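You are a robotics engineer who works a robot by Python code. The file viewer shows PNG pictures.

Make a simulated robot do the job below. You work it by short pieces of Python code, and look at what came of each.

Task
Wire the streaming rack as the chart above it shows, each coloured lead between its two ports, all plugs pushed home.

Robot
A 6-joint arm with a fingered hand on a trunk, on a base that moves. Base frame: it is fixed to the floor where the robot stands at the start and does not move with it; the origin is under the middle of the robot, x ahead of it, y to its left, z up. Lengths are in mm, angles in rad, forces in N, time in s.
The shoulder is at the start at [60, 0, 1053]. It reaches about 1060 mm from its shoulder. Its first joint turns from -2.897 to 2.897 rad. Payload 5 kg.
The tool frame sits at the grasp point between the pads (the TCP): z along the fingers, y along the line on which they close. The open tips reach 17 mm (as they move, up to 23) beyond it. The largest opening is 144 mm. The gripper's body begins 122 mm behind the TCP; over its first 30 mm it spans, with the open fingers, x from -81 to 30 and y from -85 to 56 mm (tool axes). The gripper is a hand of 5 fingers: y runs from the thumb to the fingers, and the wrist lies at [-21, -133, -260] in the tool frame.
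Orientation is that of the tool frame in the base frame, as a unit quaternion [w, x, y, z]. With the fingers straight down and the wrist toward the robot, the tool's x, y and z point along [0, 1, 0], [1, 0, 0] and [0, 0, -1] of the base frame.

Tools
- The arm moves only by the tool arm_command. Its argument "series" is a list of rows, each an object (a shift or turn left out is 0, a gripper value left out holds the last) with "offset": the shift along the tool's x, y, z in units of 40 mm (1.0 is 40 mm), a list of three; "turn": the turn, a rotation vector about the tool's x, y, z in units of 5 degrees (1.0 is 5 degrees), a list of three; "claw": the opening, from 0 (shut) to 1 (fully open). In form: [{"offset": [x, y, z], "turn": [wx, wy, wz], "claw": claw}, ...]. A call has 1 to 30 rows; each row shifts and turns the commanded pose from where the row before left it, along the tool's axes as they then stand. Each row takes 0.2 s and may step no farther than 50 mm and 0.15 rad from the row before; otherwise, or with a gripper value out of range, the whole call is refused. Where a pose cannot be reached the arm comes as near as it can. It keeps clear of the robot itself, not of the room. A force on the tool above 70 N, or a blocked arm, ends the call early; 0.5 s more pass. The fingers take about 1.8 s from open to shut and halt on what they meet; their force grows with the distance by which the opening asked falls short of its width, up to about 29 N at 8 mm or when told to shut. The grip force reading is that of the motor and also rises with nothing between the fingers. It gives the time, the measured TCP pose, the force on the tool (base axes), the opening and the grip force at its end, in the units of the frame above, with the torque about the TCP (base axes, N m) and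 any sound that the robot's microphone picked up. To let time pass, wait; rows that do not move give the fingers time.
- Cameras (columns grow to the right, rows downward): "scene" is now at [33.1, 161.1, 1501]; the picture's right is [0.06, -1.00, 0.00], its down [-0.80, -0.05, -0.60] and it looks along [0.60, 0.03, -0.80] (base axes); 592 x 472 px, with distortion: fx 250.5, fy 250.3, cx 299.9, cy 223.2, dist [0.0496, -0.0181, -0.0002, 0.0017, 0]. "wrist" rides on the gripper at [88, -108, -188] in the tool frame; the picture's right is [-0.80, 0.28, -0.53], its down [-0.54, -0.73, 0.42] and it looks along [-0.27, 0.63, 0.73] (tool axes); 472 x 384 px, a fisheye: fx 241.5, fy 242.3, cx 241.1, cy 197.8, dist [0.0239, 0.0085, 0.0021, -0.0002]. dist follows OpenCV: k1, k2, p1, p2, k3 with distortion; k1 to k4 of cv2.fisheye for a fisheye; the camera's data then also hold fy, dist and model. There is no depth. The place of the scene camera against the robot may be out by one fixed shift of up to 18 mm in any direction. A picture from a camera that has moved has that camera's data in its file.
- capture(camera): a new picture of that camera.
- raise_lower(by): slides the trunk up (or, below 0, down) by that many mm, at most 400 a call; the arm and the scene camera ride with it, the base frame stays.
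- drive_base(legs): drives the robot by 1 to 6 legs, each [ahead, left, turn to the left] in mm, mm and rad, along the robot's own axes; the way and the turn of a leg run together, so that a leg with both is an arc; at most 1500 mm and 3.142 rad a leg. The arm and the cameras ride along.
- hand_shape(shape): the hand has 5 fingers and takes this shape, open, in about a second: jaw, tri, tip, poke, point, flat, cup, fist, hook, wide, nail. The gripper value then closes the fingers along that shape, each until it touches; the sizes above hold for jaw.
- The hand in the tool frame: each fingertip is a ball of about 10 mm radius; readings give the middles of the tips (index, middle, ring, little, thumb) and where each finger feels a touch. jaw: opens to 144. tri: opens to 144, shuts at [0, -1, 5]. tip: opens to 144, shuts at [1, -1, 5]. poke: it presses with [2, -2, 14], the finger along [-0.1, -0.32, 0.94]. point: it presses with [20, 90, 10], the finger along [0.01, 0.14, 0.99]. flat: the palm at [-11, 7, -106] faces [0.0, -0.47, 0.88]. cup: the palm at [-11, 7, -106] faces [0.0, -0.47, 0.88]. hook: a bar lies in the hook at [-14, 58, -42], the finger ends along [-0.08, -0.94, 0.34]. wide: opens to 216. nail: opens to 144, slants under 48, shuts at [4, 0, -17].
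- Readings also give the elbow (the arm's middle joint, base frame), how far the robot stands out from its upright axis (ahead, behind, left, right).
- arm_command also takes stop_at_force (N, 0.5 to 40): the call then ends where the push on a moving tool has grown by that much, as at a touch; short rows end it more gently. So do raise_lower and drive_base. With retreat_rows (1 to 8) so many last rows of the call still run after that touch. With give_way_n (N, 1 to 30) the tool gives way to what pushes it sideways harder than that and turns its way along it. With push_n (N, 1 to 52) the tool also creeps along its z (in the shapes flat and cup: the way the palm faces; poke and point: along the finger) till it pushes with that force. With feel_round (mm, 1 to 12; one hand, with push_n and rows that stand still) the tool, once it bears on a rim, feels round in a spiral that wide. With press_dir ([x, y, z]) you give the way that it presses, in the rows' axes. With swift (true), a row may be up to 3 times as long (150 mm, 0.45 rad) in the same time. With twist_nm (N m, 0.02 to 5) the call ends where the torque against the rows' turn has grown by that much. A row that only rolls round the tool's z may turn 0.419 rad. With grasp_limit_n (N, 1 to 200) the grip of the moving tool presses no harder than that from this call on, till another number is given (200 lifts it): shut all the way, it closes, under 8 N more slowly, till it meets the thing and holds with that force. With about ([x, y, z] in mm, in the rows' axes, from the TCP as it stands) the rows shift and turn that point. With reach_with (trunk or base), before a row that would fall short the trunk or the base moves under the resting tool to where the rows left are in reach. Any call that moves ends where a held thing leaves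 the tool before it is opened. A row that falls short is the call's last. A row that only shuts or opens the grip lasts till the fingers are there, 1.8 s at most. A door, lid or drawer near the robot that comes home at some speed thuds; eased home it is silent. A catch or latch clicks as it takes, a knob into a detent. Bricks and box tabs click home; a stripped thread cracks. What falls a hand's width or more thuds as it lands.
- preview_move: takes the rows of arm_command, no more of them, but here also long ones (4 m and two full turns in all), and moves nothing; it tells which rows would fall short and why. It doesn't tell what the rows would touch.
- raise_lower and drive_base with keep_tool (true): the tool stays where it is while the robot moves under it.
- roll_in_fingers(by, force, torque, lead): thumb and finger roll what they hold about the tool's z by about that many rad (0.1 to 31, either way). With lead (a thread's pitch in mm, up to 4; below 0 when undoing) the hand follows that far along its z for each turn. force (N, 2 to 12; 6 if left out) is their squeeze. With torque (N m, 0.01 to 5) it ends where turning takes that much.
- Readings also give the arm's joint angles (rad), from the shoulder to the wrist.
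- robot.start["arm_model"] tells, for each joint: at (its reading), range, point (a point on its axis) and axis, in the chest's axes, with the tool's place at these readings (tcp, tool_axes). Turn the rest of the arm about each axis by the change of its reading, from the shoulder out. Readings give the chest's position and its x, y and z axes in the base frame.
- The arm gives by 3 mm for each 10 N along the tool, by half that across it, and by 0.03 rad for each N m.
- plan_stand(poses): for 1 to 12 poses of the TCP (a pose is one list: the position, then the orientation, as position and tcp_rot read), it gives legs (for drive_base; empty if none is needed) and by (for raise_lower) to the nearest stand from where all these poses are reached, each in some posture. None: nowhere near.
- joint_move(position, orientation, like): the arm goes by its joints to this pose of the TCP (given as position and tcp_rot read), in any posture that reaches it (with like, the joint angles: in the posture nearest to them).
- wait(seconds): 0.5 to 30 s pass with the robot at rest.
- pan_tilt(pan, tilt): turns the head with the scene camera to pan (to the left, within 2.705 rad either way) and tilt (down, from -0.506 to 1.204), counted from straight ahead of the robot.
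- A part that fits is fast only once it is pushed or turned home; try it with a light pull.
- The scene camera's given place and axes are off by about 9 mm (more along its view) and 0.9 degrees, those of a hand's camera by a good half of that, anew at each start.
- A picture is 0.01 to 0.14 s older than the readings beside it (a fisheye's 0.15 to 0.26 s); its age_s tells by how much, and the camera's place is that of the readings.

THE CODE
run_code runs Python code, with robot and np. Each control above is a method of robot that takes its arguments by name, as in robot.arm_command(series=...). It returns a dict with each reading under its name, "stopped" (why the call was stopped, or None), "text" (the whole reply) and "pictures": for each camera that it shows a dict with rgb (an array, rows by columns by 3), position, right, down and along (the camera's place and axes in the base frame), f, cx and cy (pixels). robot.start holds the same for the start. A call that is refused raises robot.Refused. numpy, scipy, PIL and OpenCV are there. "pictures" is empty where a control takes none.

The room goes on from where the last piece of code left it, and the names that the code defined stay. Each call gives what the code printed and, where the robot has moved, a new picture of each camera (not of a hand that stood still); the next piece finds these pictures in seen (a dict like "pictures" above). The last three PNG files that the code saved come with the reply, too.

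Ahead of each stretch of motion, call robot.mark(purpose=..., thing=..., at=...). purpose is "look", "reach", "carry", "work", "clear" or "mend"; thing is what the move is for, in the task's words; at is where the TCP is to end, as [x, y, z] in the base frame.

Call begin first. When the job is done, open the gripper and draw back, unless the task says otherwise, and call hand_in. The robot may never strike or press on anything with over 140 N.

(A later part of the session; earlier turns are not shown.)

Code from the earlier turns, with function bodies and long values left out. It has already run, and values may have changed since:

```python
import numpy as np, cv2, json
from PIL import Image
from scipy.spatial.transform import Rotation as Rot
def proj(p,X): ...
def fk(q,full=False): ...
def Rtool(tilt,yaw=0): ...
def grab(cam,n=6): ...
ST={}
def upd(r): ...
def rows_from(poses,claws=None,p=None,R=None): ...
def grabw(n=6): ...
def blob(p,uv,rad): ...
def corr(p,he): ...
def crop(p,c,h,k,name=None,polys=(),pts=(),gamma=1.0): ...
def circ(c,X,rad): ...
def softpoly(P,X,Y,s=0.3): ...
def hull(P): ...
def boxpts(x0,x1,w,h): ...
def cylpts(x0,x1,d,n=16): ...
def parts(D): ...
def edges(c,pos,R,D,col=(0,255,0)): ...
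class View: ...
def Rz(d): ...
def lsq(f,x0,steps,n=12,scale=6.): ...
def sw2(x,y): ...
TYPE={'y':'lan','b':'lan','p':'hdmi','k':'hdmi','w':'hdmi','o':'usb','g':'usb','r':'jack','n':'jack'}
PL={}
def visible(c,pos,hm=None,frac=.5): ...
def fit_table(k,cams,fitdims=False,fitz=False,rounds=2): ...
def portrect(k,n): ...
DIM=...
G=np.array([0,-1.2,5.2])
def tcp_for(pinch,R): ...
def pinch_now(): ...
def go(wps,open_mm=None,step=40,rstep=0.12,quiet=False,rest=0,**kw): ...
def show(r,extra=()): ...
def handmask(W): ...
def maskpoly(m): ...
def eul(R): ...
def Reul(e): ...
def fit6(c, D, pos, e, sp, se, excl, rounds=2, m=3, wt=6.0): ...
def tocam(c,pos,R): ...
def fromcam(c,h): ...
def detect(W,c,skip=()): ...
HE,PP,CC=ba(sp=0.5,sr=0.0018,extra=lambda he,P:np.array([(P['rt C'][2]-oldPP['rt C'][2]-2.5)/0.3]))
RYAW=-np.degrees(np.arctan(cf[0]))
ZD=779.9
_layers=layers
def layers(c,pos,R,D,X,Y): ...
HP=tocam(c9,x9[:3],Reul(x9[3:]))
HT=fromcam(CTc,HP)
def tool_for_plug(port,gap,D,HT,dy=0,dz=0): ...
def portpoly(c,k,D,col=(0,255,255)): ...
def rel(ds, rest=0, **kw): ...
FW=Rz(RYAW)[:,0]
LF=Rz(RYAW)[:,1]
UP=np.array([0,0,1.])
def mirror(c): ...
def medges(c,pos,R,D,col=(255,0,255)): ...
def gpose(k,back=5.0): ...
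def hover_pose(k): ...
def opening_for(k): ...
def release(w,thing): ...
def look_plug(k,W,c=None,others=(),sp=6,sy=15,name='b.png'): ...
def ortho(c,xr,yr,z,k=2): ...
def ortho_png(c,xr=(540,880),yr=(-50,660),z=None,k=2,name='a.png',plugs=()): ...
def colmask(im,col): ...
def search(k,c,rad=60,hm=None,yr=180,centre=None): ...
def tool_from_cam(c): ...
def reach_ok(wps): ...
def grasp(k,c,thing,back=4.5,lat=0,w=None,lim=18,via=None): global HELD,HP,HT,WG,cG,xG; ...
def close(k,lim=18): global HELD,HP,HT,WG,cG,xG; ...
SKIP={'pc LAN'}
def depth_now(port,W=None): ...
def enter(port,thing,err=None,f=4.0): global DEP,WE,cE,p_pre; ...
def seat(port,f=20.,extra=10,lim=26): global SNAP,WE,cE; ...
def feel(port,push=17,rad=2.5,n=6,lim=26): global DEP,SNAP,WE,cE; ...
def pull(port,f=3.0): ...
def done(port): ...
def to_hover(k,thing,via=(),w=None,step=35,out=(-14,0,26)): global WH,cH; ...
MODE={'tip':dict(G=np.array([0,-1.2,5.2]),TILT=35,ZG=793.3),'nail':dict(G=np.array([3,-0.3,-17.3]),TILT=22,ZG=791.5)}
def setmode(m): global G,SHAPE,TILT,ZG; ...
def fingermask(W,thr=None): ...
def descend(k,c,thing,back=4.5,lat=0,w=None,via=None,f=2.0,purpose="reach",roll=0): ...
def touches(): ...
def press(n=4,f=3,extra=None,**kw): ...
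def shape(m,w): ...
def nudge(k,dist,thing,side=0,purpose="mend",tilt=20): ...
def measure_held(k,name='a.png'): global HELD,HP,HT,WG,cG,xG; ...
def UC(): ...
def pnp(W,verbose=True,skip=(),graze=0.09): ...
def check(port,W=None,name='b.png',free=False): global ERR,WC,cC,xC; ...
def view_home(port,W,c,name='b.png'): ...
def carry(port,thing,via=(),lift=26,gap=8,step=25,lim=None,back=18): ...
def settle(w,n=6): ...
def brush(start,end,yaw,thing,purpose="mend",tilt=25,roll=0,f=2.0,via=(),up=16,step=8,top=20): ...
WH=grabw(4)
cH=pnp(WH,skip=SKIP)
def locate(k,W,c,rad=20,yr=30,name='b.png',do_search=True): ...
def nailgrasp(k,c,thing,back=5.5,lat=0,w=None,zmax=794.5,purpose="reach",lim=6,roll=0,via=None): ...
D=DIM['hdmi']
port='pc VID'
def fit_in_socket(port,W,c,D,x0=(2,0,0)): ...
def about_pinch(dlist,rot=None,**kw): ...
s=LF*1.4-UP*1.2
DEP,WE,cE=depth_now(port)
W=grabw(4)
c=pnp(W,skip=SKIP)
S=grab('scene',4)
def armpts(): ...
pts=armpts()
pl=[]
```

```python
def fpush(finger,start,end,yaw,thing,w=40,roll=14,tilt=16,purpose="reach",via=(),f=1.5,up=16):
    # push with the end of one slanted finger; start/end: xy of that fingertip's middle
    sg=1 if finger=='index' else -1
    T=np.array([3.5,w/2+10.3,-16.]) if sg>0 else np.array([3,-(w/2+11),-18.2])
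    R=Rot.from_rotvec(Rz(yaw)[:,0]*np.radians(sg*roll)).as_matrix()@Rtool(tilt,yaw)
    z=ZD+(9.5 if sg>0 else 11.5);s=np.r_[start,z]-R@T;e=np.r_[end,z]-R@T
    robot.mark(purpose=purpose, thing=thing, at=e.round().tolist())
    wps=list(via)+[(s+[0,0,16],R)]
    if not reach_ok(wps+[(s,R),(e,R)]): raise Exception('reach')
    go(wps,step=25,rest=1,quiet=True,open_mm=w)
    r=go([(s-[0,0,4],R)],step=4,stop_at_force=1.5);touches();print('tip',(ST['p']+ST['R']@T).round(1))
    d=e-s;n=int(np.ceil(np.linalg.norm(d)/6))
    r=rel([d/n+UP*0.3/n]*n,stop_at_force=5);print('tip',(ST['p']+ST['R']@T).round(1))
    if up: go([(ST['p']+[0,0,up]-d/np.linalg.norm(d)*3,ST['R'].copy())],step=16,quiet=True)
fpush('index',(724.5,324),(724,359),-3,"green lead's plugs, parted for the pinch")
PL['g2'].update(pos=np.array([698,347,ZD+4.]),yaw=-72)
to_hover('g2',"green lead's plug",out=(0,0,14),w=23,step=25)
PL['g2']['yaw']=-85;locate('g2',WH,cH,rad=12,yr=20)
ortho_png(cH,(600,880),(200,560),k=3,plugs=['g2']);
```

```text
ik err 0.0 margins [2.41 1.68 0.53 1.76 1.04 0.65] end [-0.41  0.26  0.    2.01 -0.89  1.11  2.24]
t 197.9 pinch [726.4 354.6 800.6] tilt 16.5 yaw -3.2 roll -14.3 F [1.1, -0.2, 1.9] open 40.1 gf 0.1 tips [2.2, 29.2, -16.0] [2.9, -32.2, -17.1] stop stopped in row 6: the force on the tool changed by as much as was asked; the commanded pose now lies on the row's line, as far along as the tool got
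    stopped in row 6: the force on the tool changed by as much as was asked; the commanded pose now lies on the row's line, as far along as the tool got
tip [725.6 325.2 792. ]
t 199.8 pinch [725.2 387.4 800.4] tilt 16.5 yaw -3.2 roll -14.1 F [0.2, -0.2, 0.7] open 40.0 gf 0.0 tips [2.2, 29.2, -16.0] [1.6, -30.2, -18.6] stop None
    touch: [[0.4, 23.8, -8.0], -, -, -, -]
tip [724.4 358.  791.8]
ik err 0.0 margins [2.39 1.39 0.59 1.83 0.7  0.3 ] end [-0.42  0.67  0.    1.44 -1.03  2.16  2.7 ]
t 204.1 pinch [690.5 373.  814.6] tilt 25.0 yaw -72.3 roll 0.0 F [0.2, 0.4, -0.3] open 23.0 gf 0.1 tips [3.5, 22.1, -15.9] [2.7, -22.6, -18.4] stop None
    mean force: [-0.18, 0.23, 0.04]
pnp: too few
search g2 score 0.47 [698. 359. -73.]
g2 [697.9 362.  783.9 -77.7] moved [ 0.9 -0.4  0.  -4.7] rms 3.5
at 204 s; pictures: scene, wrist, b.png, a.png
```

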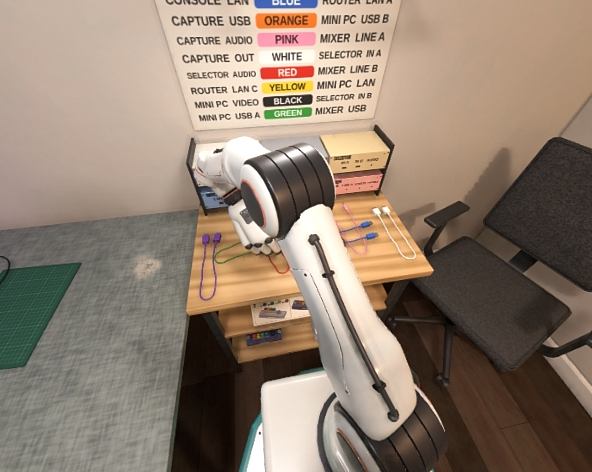

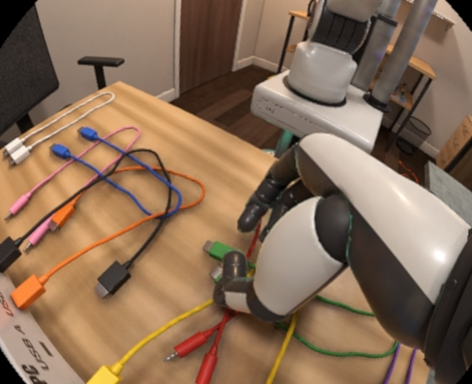

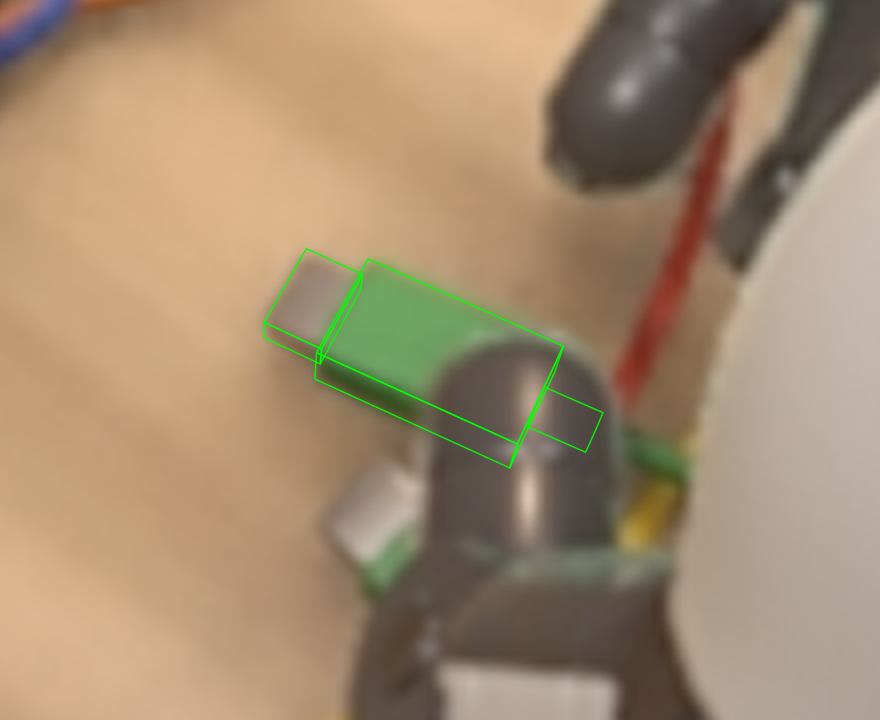

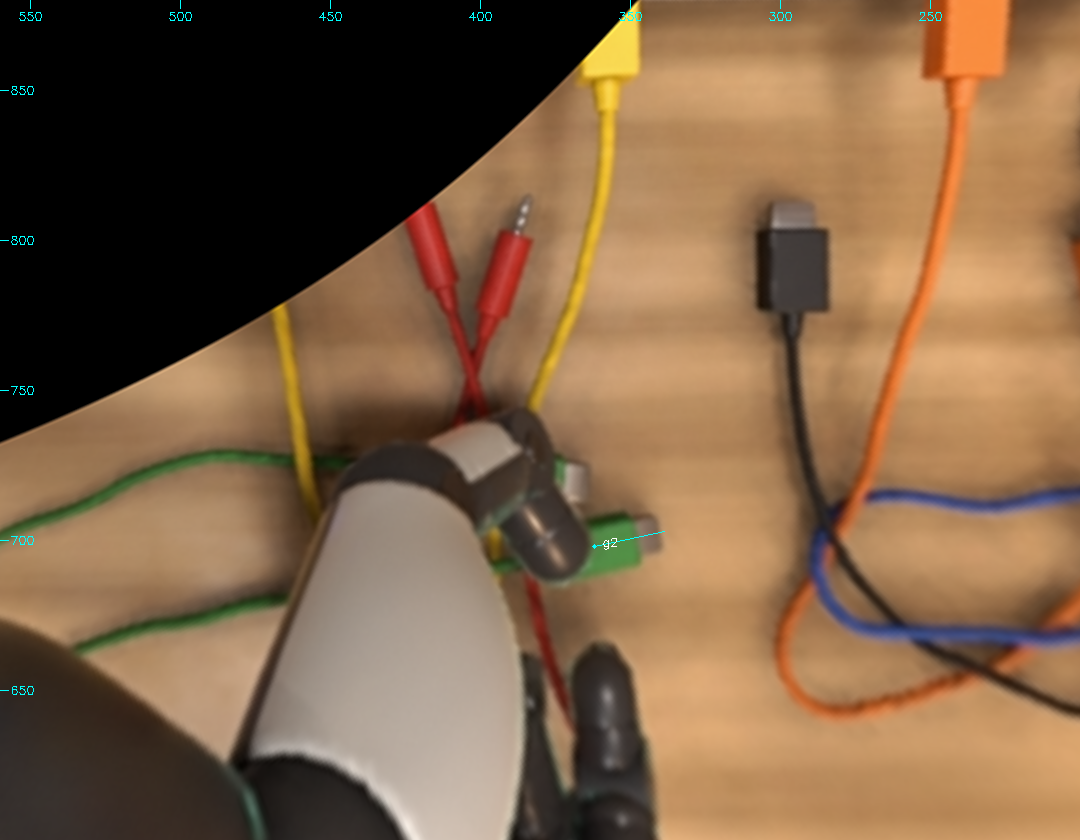

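```python
def wrist_clear(p,R):
    w=p+R@np.array([-21,-133,-260.]);xf=869.6-(w[1]-368)*np.tan(np.radians(RYAW))
    d=np.hypot(max(xf-w[0],0),max(w[2]-976,0));d2=np.linalg.norm([max(863-w[0],0),w[1]-613,max(w[2]-994,0)])
    return round(min(d,d2))
MODE['nail']['TILT']=20;setmode('nail')
g2yaw=PL['g2']['yaw'];g=PL['g2']['pos']+Rz(g2yaw)@[11.5,0,0]
PL['t']=dict(pos=g.copy(),yaw=-72);TYPE['t']='usb'
gg,R=gpose('t',0);print(wrist_clear(tcp_for(gg,R),R))
r=descend('t',cH,"green lead's plug",back=0,f=2.5);touches()
if pinch_now()[2]<796:
    r=press(6,f=3,extra={'claw':0.0},grasp_limit_n=5);touches()
    W=grabw(3);a=crop(W,UC(),(45,40),7,gamma=.7)
    R=Rtool(22,-42);e=np.array([724,316,793.])
    robot.mark(purpose="carry", thing="green plug, drawn out to open desk", at=tcp_for(e,R).round().tolist())
    go([(tcp_for([704,330,796],Rtool(21,-64)),Rtool(21,-64)),(tcp_for(e+[-2,1,2],R),R),(tcp_for(e-[0,0,1],R),R)],step=12,rstep=.1,rest=2)
    W=grabw(3);Image.fromarray(np.hstack([a,crop(W,UC(),(45,40),7,gamma=.7)])).save('a.png')
```

```text
81
ik err 0.0 margins [2.51 1.36 1.12 1.91 0.79 0.34] end [-0.35  0.7   0.    1.44 -0.95  2.07  2.66]
t 206.3 pinch [699.7 350.7 798.5] tilt 20.3 yaw -71.8 roll -0.2 F [2.3, 0.9, 1.5] open 24.3 gf 0.0 tips [3.5, 22.1, -15.9] [2.7, -22.6, -18.4] stop stopped in row 6: the force on the tool changed by as much as was asked; the commanded pose now lies on the row's line, as far along as the tool got
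    stopped in row 6: the force on the tool changed by as much as was asked; the commanded pose now lies on the row's line, as far along as the tool got
aim [700.3 350.7 791.5]
at 206 s; pictures: scene, wrist
```

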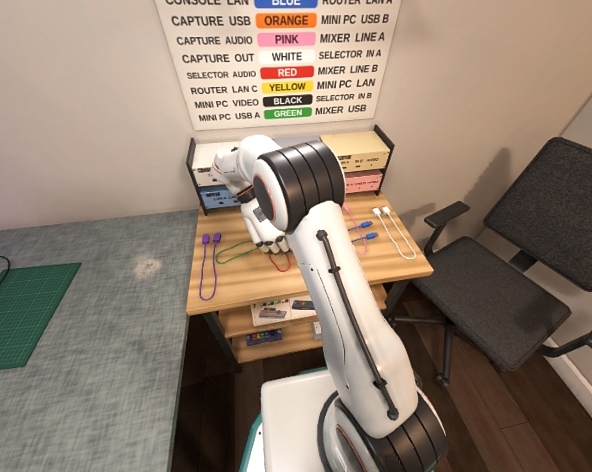

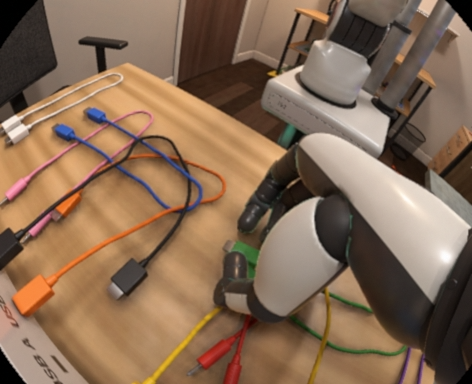

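```python
r=press(4,f=3.5);touches()
W=grabw(3);crop(W,UC()+[10,15],(70,65),7,'a.png',gamma=.6);
```

```text
t 207.3 pinch [700.1 351.  798.5] tilt 20.4 yaw -71.7 roll -0.4 F [0.3, -0.6, 3.4] open 23.6 gf 0.0 tips [3.5, 22.1, -15.9] [2.7, -22.6, -18.4] stop None
    mean force: [0.95, 0.07, 2.17]
    torque: [0.05, -0.09, -0.02]
    touch: [-, -, -, -, [-3.3, -22.6, -6.7]]
   thumb [720.6 360.1 786.5]
at 208 s; pictures: scene, wrist, a.png
```

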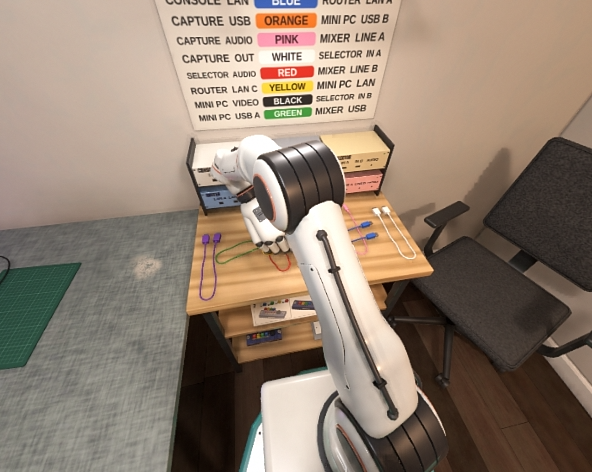

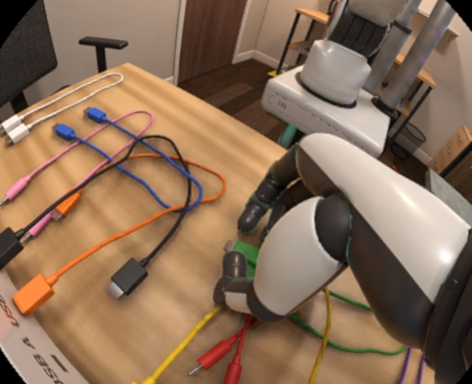

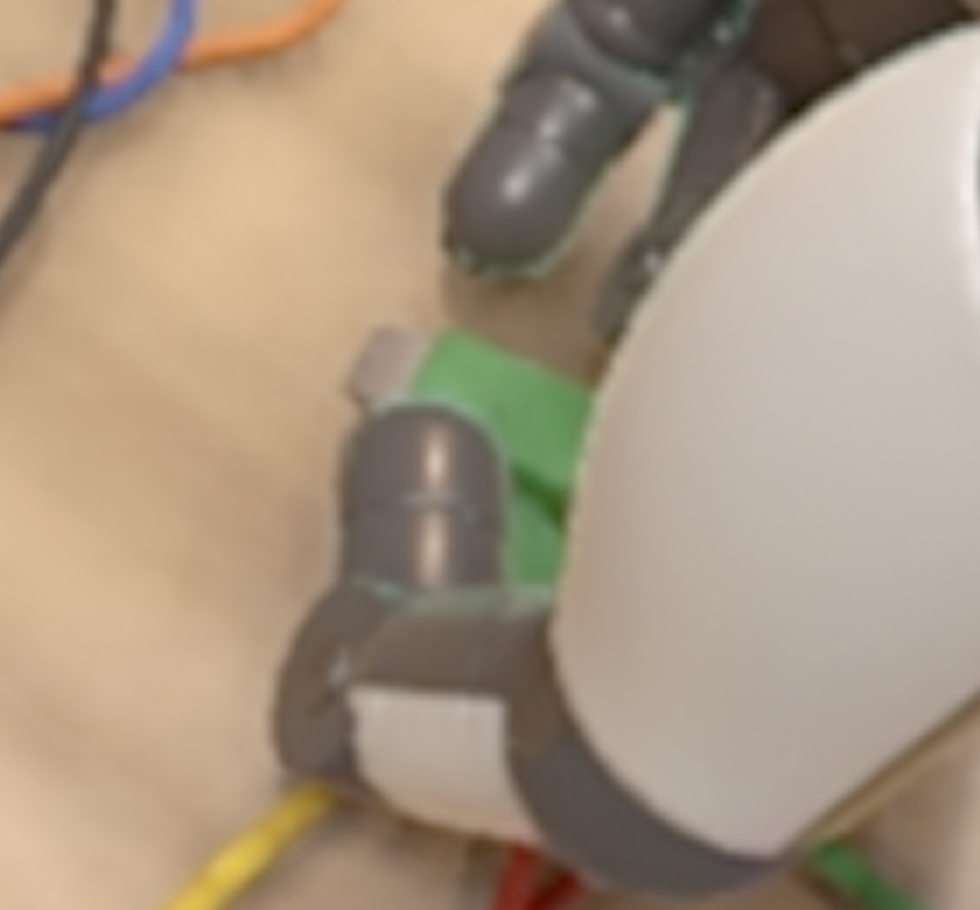

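```python
R=Rtool(19,-76);g=PL['g2']['pos']+Rz(g2yaw)@[21.5,0,0];g[2]=791.5;print(g,wrist_clear(tcp_for(g,R),R))
robot.mark(purpose="reach", thing="green lead's plug", at=tcp_for(g,R).round().tolist())
p0=pinch_now()
poses=[(tcp_for((p0+g)/2+[0,0,5.5],R),R),(tcp_for(g+[0,0,8],R),R)]+[(tcp_for(g+[0,0,z],R),R) for z in (5,2.5,0,-2)]
r=upd(robot.arm_command(series=rows_from(poses[:2])));r=upd(robot.arm_command(series=rows_from(poses[2:]),stop_at_force=2.0));show(r);touches()
r=press(3,f=3);touches()
W=grabw(3);crop(W,UC()+[10,15],(60,55),7,'a.png',gamma=.6);
```

```text
[702.43891141 340.95938116 791.5       ] 71
t 209.7 pinch [701.9 341.4 796.9] tilt 19.1 yaw -76.1 roll -0.1 F [0.1, 0.3, 1.2] open 23.1 gf 0.1 tips [3.5, 22.1, -15.9] [3.8, -22.2, -18.1] stop stopped in row 3: the force on the tool changed by as much as was asked; the commanded pose now lies on the row's line, as far along as the tool got
    touch: [-, -, -, -, [-4.6, -22.9, -10.0]]
    stopped in row 3: the force on the tool changed by as much as was asked; the commanded pose now lies on the row's line, as far along as the tool got
   thumb [722.7 351.5 787.6]
t 210.4 pinch [701.6 341.1 796.7] tilt 19.1 yaw -76.1 roll -0.1 F [0.6, -0.4, 1.6] open 23.5 gf 0.0 tips [3.5, 22.1, -15.9] [3.1, -22.4, -18.0] stop None
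    mean force: [-0.03, -0.42, 1.65]
    torque: [0.04, -0.07, -0.04]
    touch: [-, -, -, -, [-4.8, -23.3, -10.9]]
   thumb [722.7 351.7 788.1]
at 211 s; pictures: scene, wrist, a.png
```

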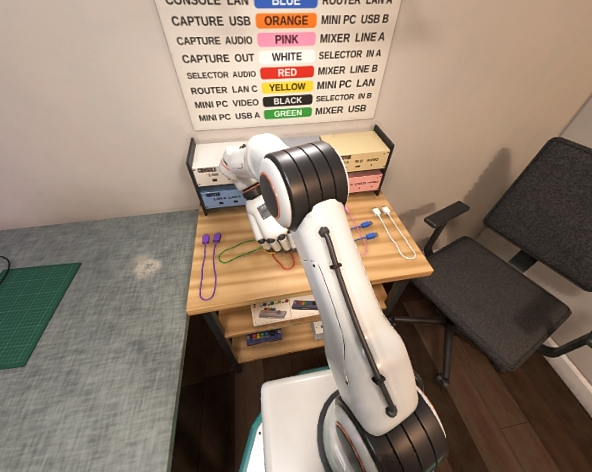

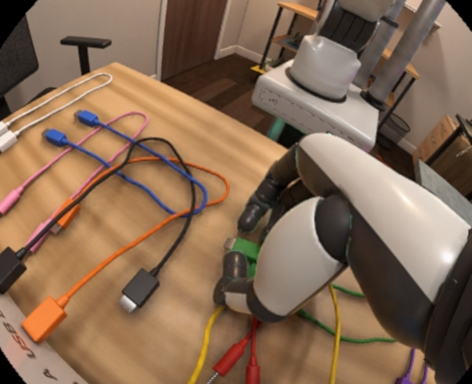

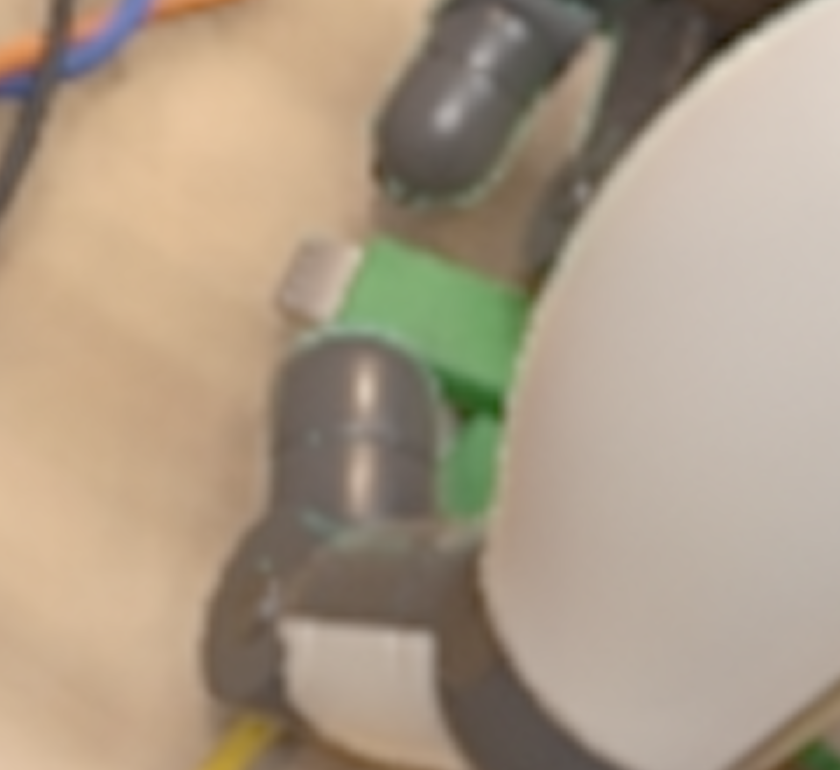

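```python
ax=Rz(-76)[:,0];R=Rot.from_rotvec(ax*np.radians(6)).as_matrix()@ST['R'];T=np.array([3,-22.4,-18.])
pt=ST['p']+ST['R']@T+ax*2.5
r=upd(robot.arm_command(series=rows_from([(pt-R@T,R)])+[{}],push_n=3,press_dir=(ST['R'].T@[0,0,-1.]).tolist()));show(r);touches()
r=press(6,f=3.5,extra={'claw':0.0},grasp_limit_n=4);touches()
W=grabw(3);crop(W,UC()+[10,10],(50,45),8,'a.png',gamma=.6);
```

```text
t 211.4 pinch [703.5 339.4 793.8] tilt 19.2 yaw -76.1 roll -6.3 F [0.6, 0.3, 0.4] open 23.5 gf 0.0 tips [3.5, 22.1, -15.9] [3.1, -22.4, -18.0] stop None
    touch: [[-4.4, 27.2, -7.5], -, -, -, -]
   index [677.3 336.9 779.1]
t 213.8 pinch [703.2 340.1 793.3] tilt 19.1 yaw -76.1 roll -6.4 F [0.5, -1.1, 3.4] open 10.8 gf 4.5 tips [5.3, 15.5, -16.0] [3.3, -17.7, -18.1] stop None
    mean force: [0.25, 0.22, 3.67]
    torque: [0.01, 0.02, -0.04]
    touch: [[0.4, 9.0, -9.8], -, -, -, [2.3, -10.5, -13.6]]
   index [695.1 338.1 784.3]
   thumb [713.6 342.1 790.7]
at 214 s; pictures: scene, wrist, a.png
```

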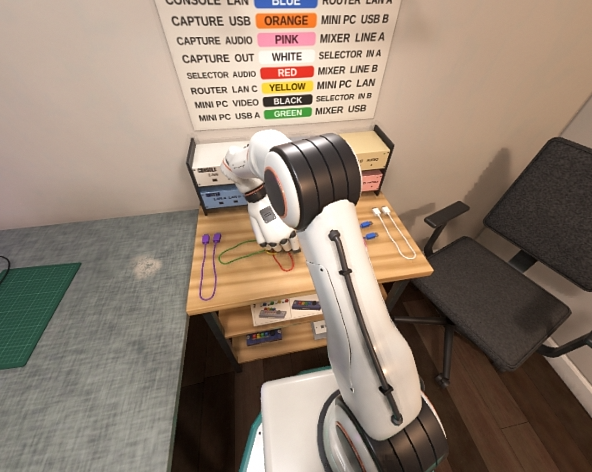

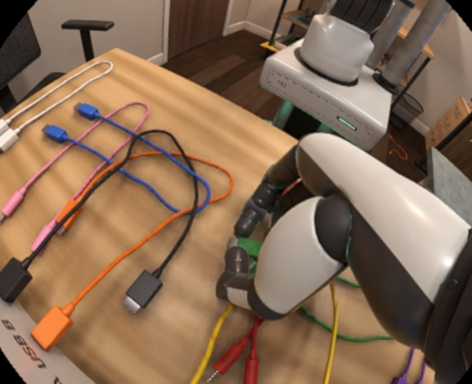

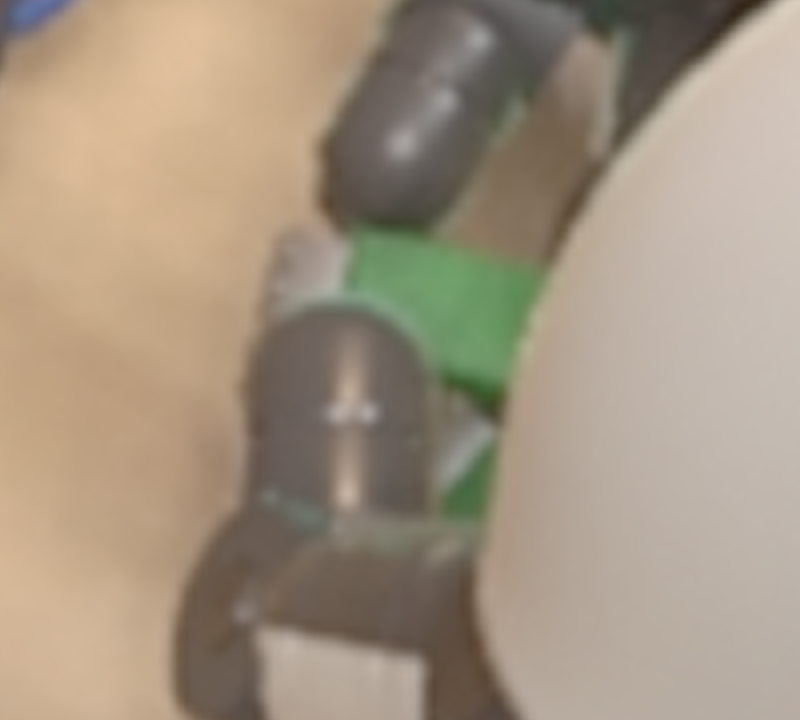

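```python
R=Rz(-4)@ST['R'];p0=pinch_now();e=np.array([671,315,p0[2]])
robot.mark(purpose="carry", thing="green plug, drawn out to open desk", at=tcp_for(e,R).round().tolist())
go([(tcp_for(p0+[-5,-6,6],ST['R']),ST['R'].copy()),(tcp_for(e+[2,1,6],R),R),(tcp_for(e+[0,0,.5],R),R)],step=9,rest=2)
W=grabw(3);c=pnp(W,skip=SKIP)
crop(W,UC()+[10,15],(70,60),6,'a.png',gamma=.6);
```

```text
t 215.7 pinch [674.1 314.  793.6] tilt 19.2 yaw -80.2 roll -6.2 F [3.9, 2.3, 7.9] open 10.3 gf 4.5 tips [4.3, 13.7, -16.1] [3.3, -17.7, -18.1] stop None
    mean force: [3.25, 1.99, 6.88]
    touch: [[-0.1, 6.1, -9.0], -, -, -, [0.8, -11.5, -10.1]]
pnp: too few
at 216 s; pictures: scene, wrist, a.png
```

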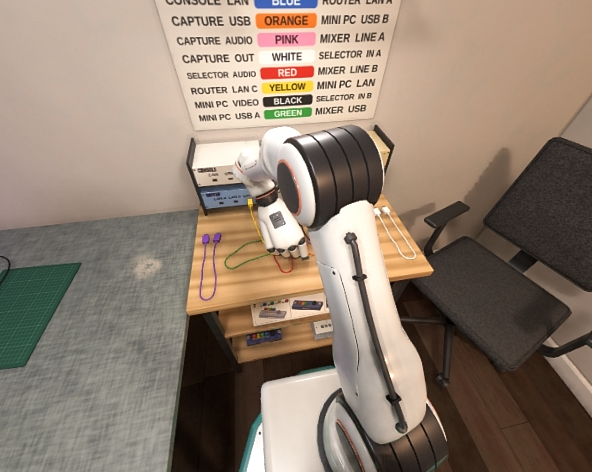

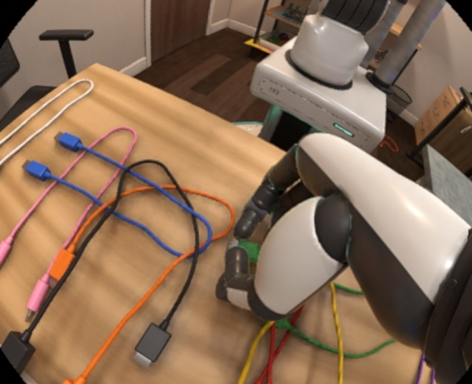

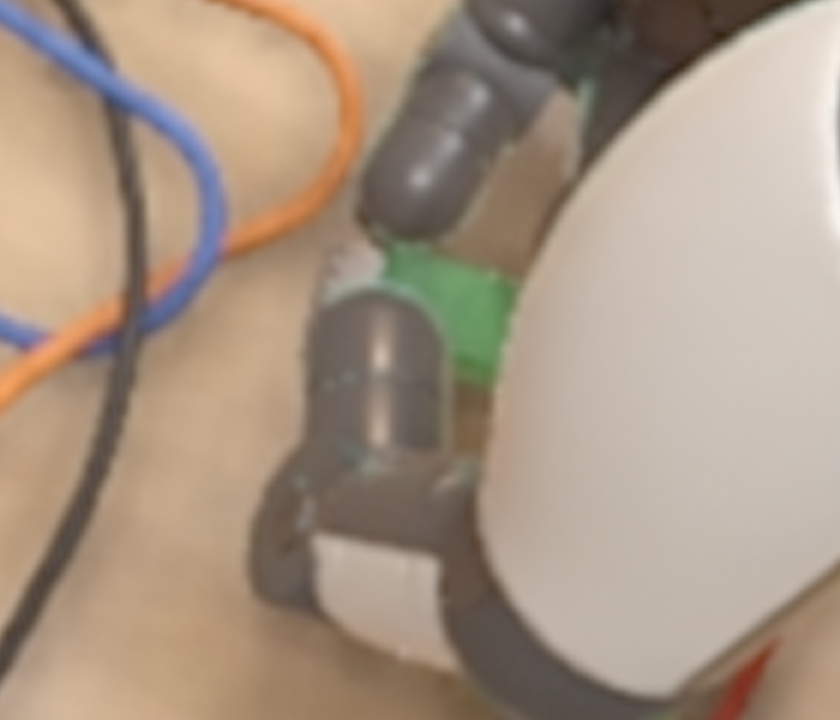

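```python
robot.mark(purpose="reach", thing="green plug, new grip on its body", at=(ST['p']+[-3,15,0]).round().tolist())
r=upd(robot.arm_command(series=[{'offset':(ST['R'].T@[0.8,0.5,1.5]/40).tolist(),'claw':21/144},{},{}]))
p0=pinch_now();R=Rtool(22,-80);e=p0+Rz(-80)@[-15,0,0];e[2]=795.5
go([(tcp_for(e,R),R)],step=7,rstep=.05,rest=3)
WH=grabw(4);cH=pnp(WH,skip=SKIP)
PL['g2'].update(pos=np.r_[(e+Rz(-80)@[4,0,0])[:2],ZD+4],yaw=-80);PL.pop('t',None);locate('g2',WH,cH,rad=10,yr=20)
```

```text
t 218.4 pinch [668.9 329.2 794.1] tilt 21.9 yaw -79.8 roll -0.0 F [0.6, 0.4, 0.6] open 20.7 gf 0.2 tips [4.1, 21.3, -15.3] [3.4, -21.7, -17.2] stop None
    mean force: [0.02, 0.02, 0.01]
pnp: too few
search g2 score 0.60 [672.6 325.9 -80. ]
g2 [675.2 327.3 783.9 -86. ] moved [-0.3  0.8 -0.   1. ] rms 8.0
at 218 s; pictures: scene, wrist, b.png
```

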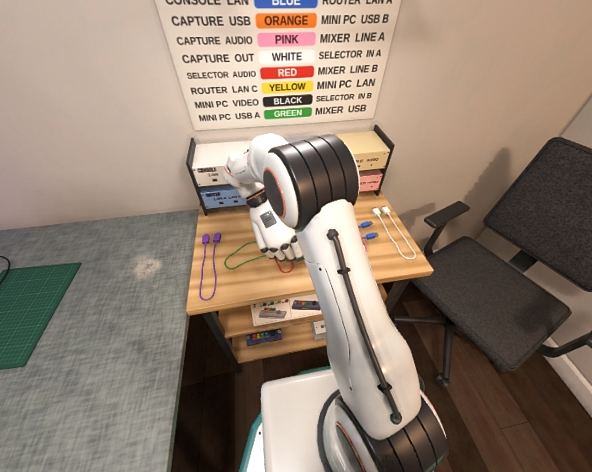

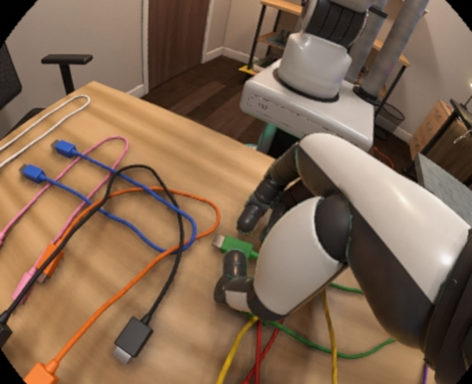

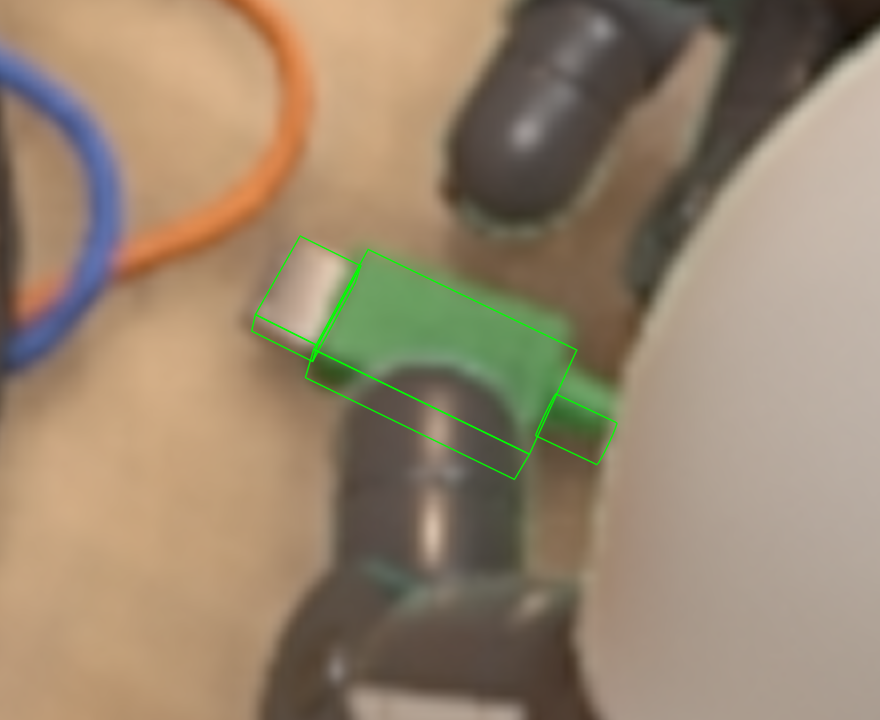

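```python
PL['g2'].update(pos=np.array([673.3,327.3,ZD+4]),yaw=-77.5);look_plug('g2',WH,cH)
pt,Rt=tool_from_cam(cH);pc=pt+Rt@G;d=Rz(PL['g2']['yaw']).T@(PL['g2']['pos']-pc);print('plug from pinch',d.round(1))
sh=Rz(PL['g2']['yaw'])@[d[0]-4.5,d[1],0]
r=upd(robot.arm_command(series=[{'offset':(ST['R'].T@sh/40).tolist()},{}]))
r=press(3,f=3);touches()
r=press(6,f=3.5,extra={'claw':0.0},grasp_limit_n=6);touches()
measure_held('g2')
```

```text
g2 [673.2 326.9 783.9 -77.7] moved [-0.1 -0.4 -0.  -0.2] rms 7.8
plug from pinch [  1.9   2.6 -11.6]
t 220.4 pinch [670.  332.4 794.4] tilt 21.9 yaw -79.8 roll -0.0 F [0.7, 0.7, -0.9] open 20.6 gf 0.0 tips [4.1, 21.3, -15.3] [3.4, -21.7, -17.2] stop None
    mean force: [-0.25, -0.25, 0.11]
    torque: [-0.01, 0.02, -0.02]
t 223.0 pinch [669.7 330.2 791.9] tilt 21.9 yaw -79.9 roll -0.4 F [0.2, 0.8, 3.5] open 12.2 gf 5.4 tips [4.4, 14.6, -15.5] [2.7, -16.6, -17.8] stop None
    mean force: [0.13, -0.13, 3.17]
    torque: [0.03, -0.02, -0.04]
    touch: [[3.5, 7.6, -15.5], -, -, -, [1.9, -9.4, -15.5]]
   index [662.2 327.7 790.3]
   thumb [678.6 332.2 789.9]
pnp: too few
held [671.4 327.8 783.9 -78.3   0.   -0. ] rms 9.8 in tool [ 4.2  0.6 -8. ] yaw vs hand 1.5
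at 223 s; pictures: scene, wrist, b.png, a.png
```

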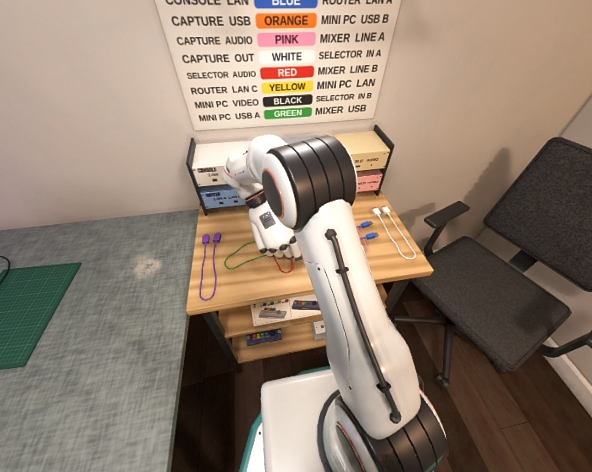

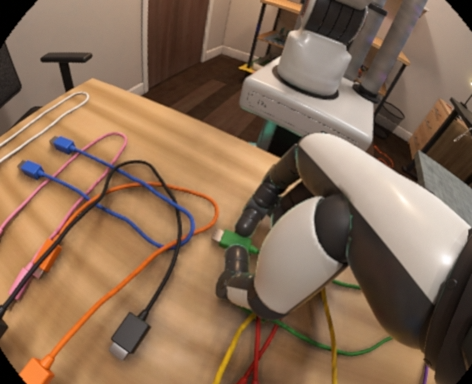

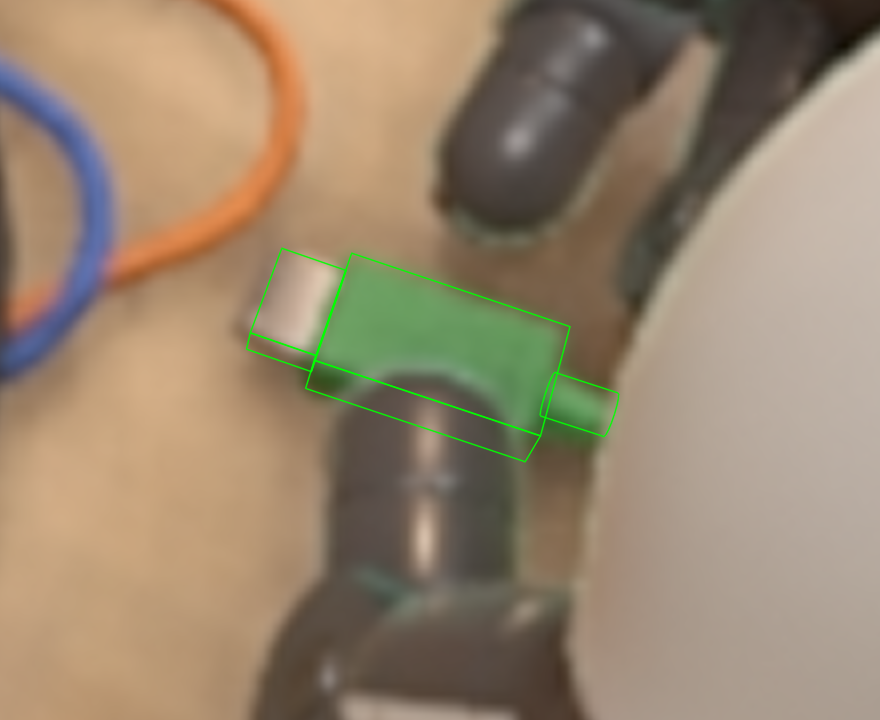

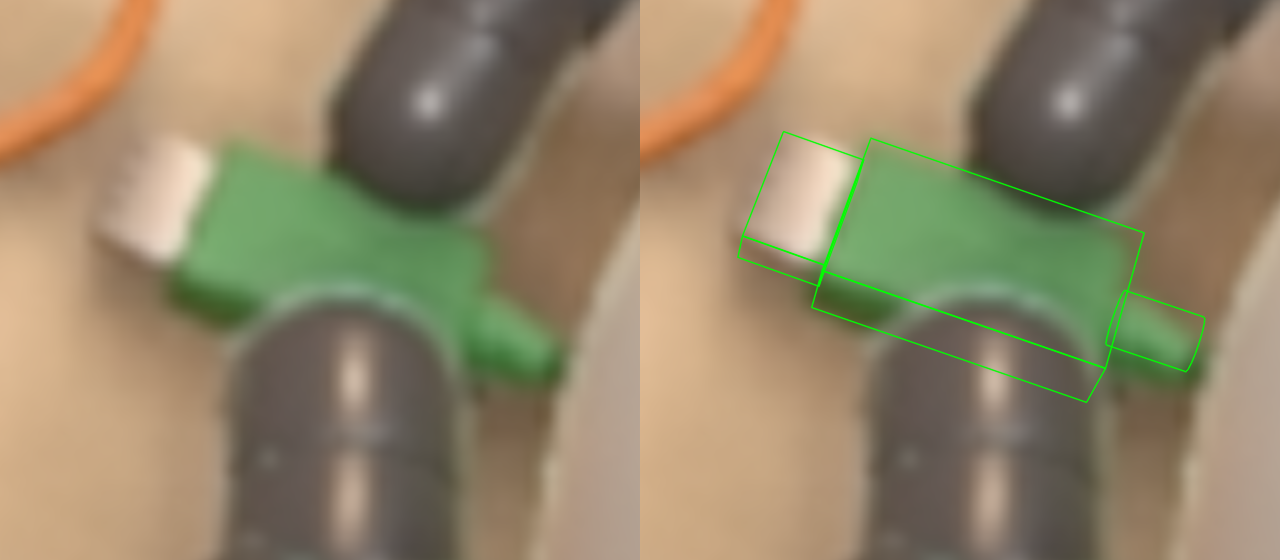

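```python
PL['g2'].update(pos=xG[:3].copy(),yaw=-79.5)
p0=pinch_now();R=Rot.from_rotvec(Rz(-80)[:,0]*np.radians(6)).as_matrix()@Rtool(22,-80)
rows=rows_from([(tcp_for(p0+[0,0,1],ST['R']),ST['R']),(tcp_for(p0+[0,0,1],ST['R']),ST['R']),(tcp_for(p0+[0,0,2]+Rz(-80)@[-1.5,0,0],R),R)]);rows[0]['claw']=19/144
r=upd(robot.arm_command(series=rows));show(r)
r=press(3,f=3);touches()
r=press(6,f=3.5,extra={'claw':0.0},grasp_limit_n=6);touches()
measure_held('g2')
```

```text
t 224.7 pinch [670.3 332.6 792.2] tilt 22.3 yaw -79.9 roll -5.7 F [0.2, -0.6, 1.0] open 18.0 gf 0.0 tips [3.9, 17.9, -16.4] [3.8, -21.3, -17.9] stop None
    touch: [[-3.6, 23.6, -9.2], -, -, -, -]
t 225.6 pinch [670.5 333.6 792.5] tilt 22.3 yaw -80.0 roll -5.6 F [-0.8, -0.1, 3.2] open 19.1 gf 0.1 tips [3.5, 18.9, -16.9] [4.7, -19.9, -18.3] stop None
    mean force: [0.01, -0.48, 1.44]
    torque: [0.04, 0.07, 0.02]
    touch: [[-4.0, 22.9, -9.0], -, -, -, -]
   index [648.2 333.  780. ]
t 227.4 pinch [670.4 333.4 792.7] tilt 22.3 yaw -79.9 roll -5.6 F [-1.4, -0.3, 3.3] open 12.2 gf 6.0 tips [3.8, 15.4, -16.0] [3.9, -17.0, -18.2] stop None
    mean force: [-1.11, -0.33, 3.35]
    torque: [0.01, 0.07, 0.01]
    touch: [[0.0, 13.1, -10.9], -, -, -, [1.1, -8.1, -15.4]]
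   index [657.9 331.5 784.4]
   thumb [678.1 335.8 791. ]
pnp: too few
held [671.3 327.5 783.9 -78.8  -0.   -0. ] rms 7.3 in tool [ 5.3  1.7 -6.5] yaw vs hand 1.1
at 227 s; pictures: scene, wrist, a.png
```

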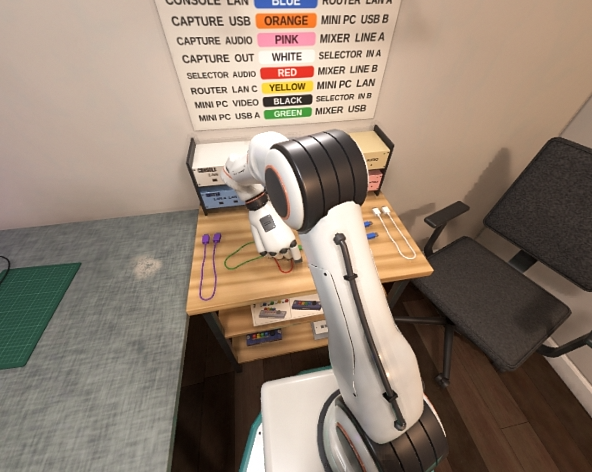

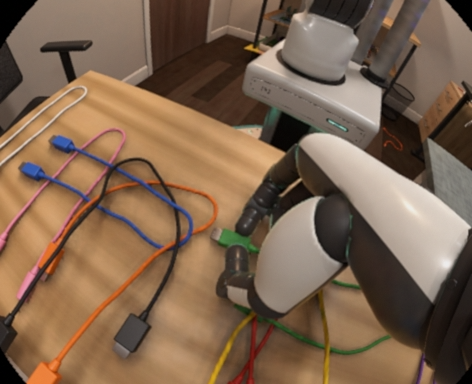

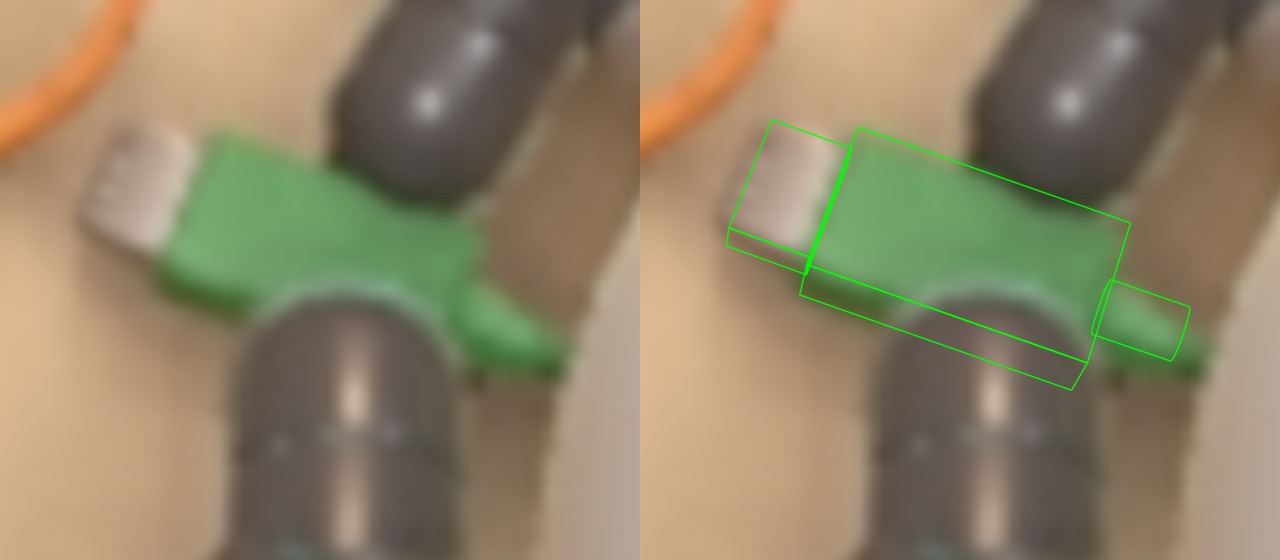

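```python
p,R=tool_for_plug('pc UA',8,DIM['usb'],HT)
via=[(tcp_for([688,326,826],Rz(-58)@R),Rz(-58)@R),(tcp_for([750,320,842],Rz(-18)@R),Rz(-18)@R),(p+[-45,0,3],R)]
print([wrist_clear(*v) for v in via])
carry('pc UA',"green plug to MINI PC USB A",via=via,lift=16,step=18,lim=10)
```

```text
[165, 213, 215]
ik err 0.0 margins [2.47 1.51 0.66 1.75 0.93 0.14] end [-0.29  0.39  0.    1.77 -1.1   1.16  2.15]
t 231.5 pinch [833.6 321.  840.8] tilt 22.1 yaw -0.1 roll -5.6 F [-0.6, 0.4, 0.1] open 9.3 gf 4.9 tips [4.0, 15.1, -16.3] [3.0, -16.1, -18.0] stop None
    mean force: [0.18, 0.21, -0.28]
    touch: [[-0.2, 7.0, -8.8], -, -, -, [-2.9, -8.2, -7.6]]
pnp n 3 shift px [0.77 1.35] d [-0.4 -1.  -0.2] [ 0.7 -0.9  0.1] rms 0.26
nose rigid [-8.   0.9 -0.1] [-0.   0.1  0. ]  refit [-8.3  2.7  0.4] [-0.7  2.5 -0.3] rms 14.7
at 233 s; pictures: scene, wrist, b.png
```

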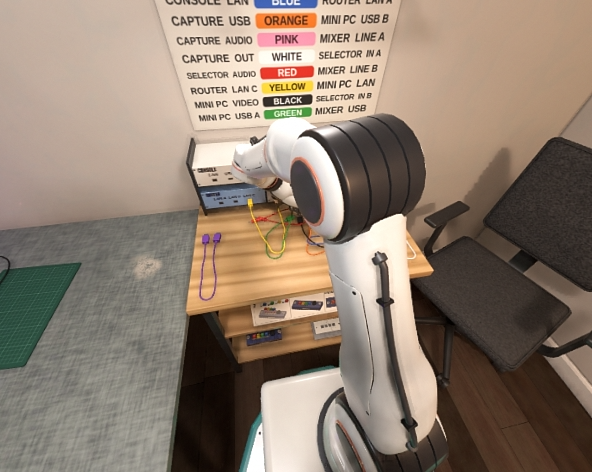

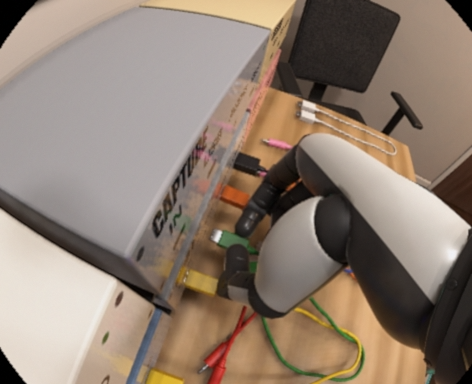

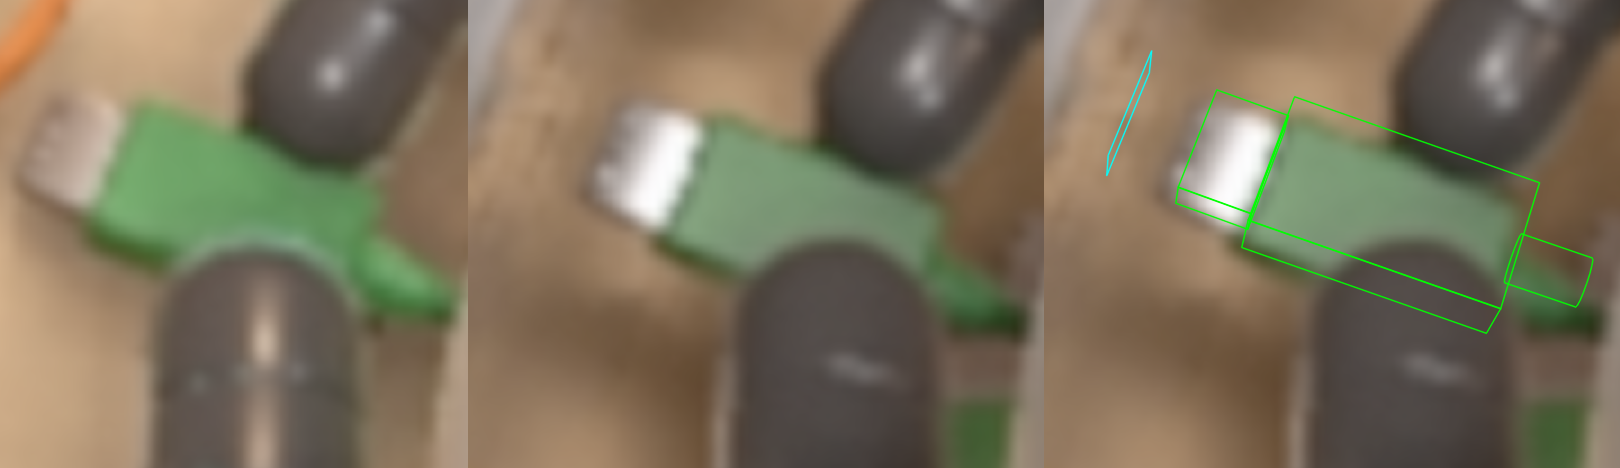

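```python
def layers(c,pos,R,D,X,Y):
    out,rem=_layers(c,pos,R,D,X,Y)
    U=proj(c,np.array([pos,pos+R[:,0]*14]));e=U[1]-U[0];s=((X-U[0,0])*e[0]+(Y-U[0,1])*e[1])/(e@e)
    key=(1,0) if D.get('round') else (1,5)
    if key in out: out[(7,0)]=out[key]*s*.7;out[(8,0)]=out[key]*s*s*.5
    if (0,5) in out and D['l']>2:
        t=(s*14-D['L']/2-D['l']/2)/(D['l']/2);out[(9,0)]=out[(0,5)]*t*.7;out[(10,0)]=out[(0,5)]*t*t*.5
    return out,rem
def refit(port,W,c,name='b.png',ymid=None,sz=1.5,spitch=3,sroll=5):
    # plug pose with its middle held between the pads
    D=DIM[TYPE[HELD[0]]];pp,Rp=fromcam(c,HP);e0=eul(Rp);pt,Rt=tool_from_cam(c);t=W['tips']
    if ymid is None: ymid=(t[0][1]+t[4][1])/2+0.5
    x0=np.r_[pp,e0];x=x0.copy()
    def pri(x):
        R=Reul(x[3:]);gp=pt+Rt@np.array([G[0]-3,ymid,G[2]+8]);lat=(gp-x[:3])@R[:,1]
        return np.r_[(x[0]-x0[0])/3,lat/0.6,(x[2]-x0[2]+0.8)/sz,(x[3]-x0[3])/6,(x[4]-x0[4])/spitch,(x[5]-x0[5])/sroll]
    for rd in range(2):
        v=View(c,x[:3],Reul(x[3:]),D,handmask(W),m=4)
        x,r,A=lsq(lambda x:np.r_[v.res(x[:3],Reul(x[3:]),D),np.repeat(pri(x)*2.4*2,25)],x,[.12,.12,.12,.4,.6,.6],10)
    R=Reul(x[3:]);n=Rz(RYAW).T@(x[:3]+R[:,0]*(D['L']/2+D['l'])-PP[port])
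    print('refit nose',n.round(1),'ypr',(x[3:]-[RYAW,0,0]).round(1),'centre shift',(x[:3]-pp).round(1),'rms %.1f'%np.sqrt(np.mean(r[:-150]**2)),'lat %.1f'%(pri(x)[1]*.6))
    u=UC()-[4,0];Image.fromarray(np.hstack([crop(W,u,(32,26),11,gamma=.7),crop(W,u,(32,26),11,gamma=.7,polys=edges(c,x[:3],R,D)+portpoly(c,port,D))])).save(name)
    return n,x
n,x=refit('pc UA',WC,cC)
```

```text
refit nose [-6.8  1.5 -2.1] ypr [-1.4  3.6 -3.1] centre shift [ 1.2  1.1 -3.3] rms 5.6 lat 0.3
at 233 s; pictures: b.png
```

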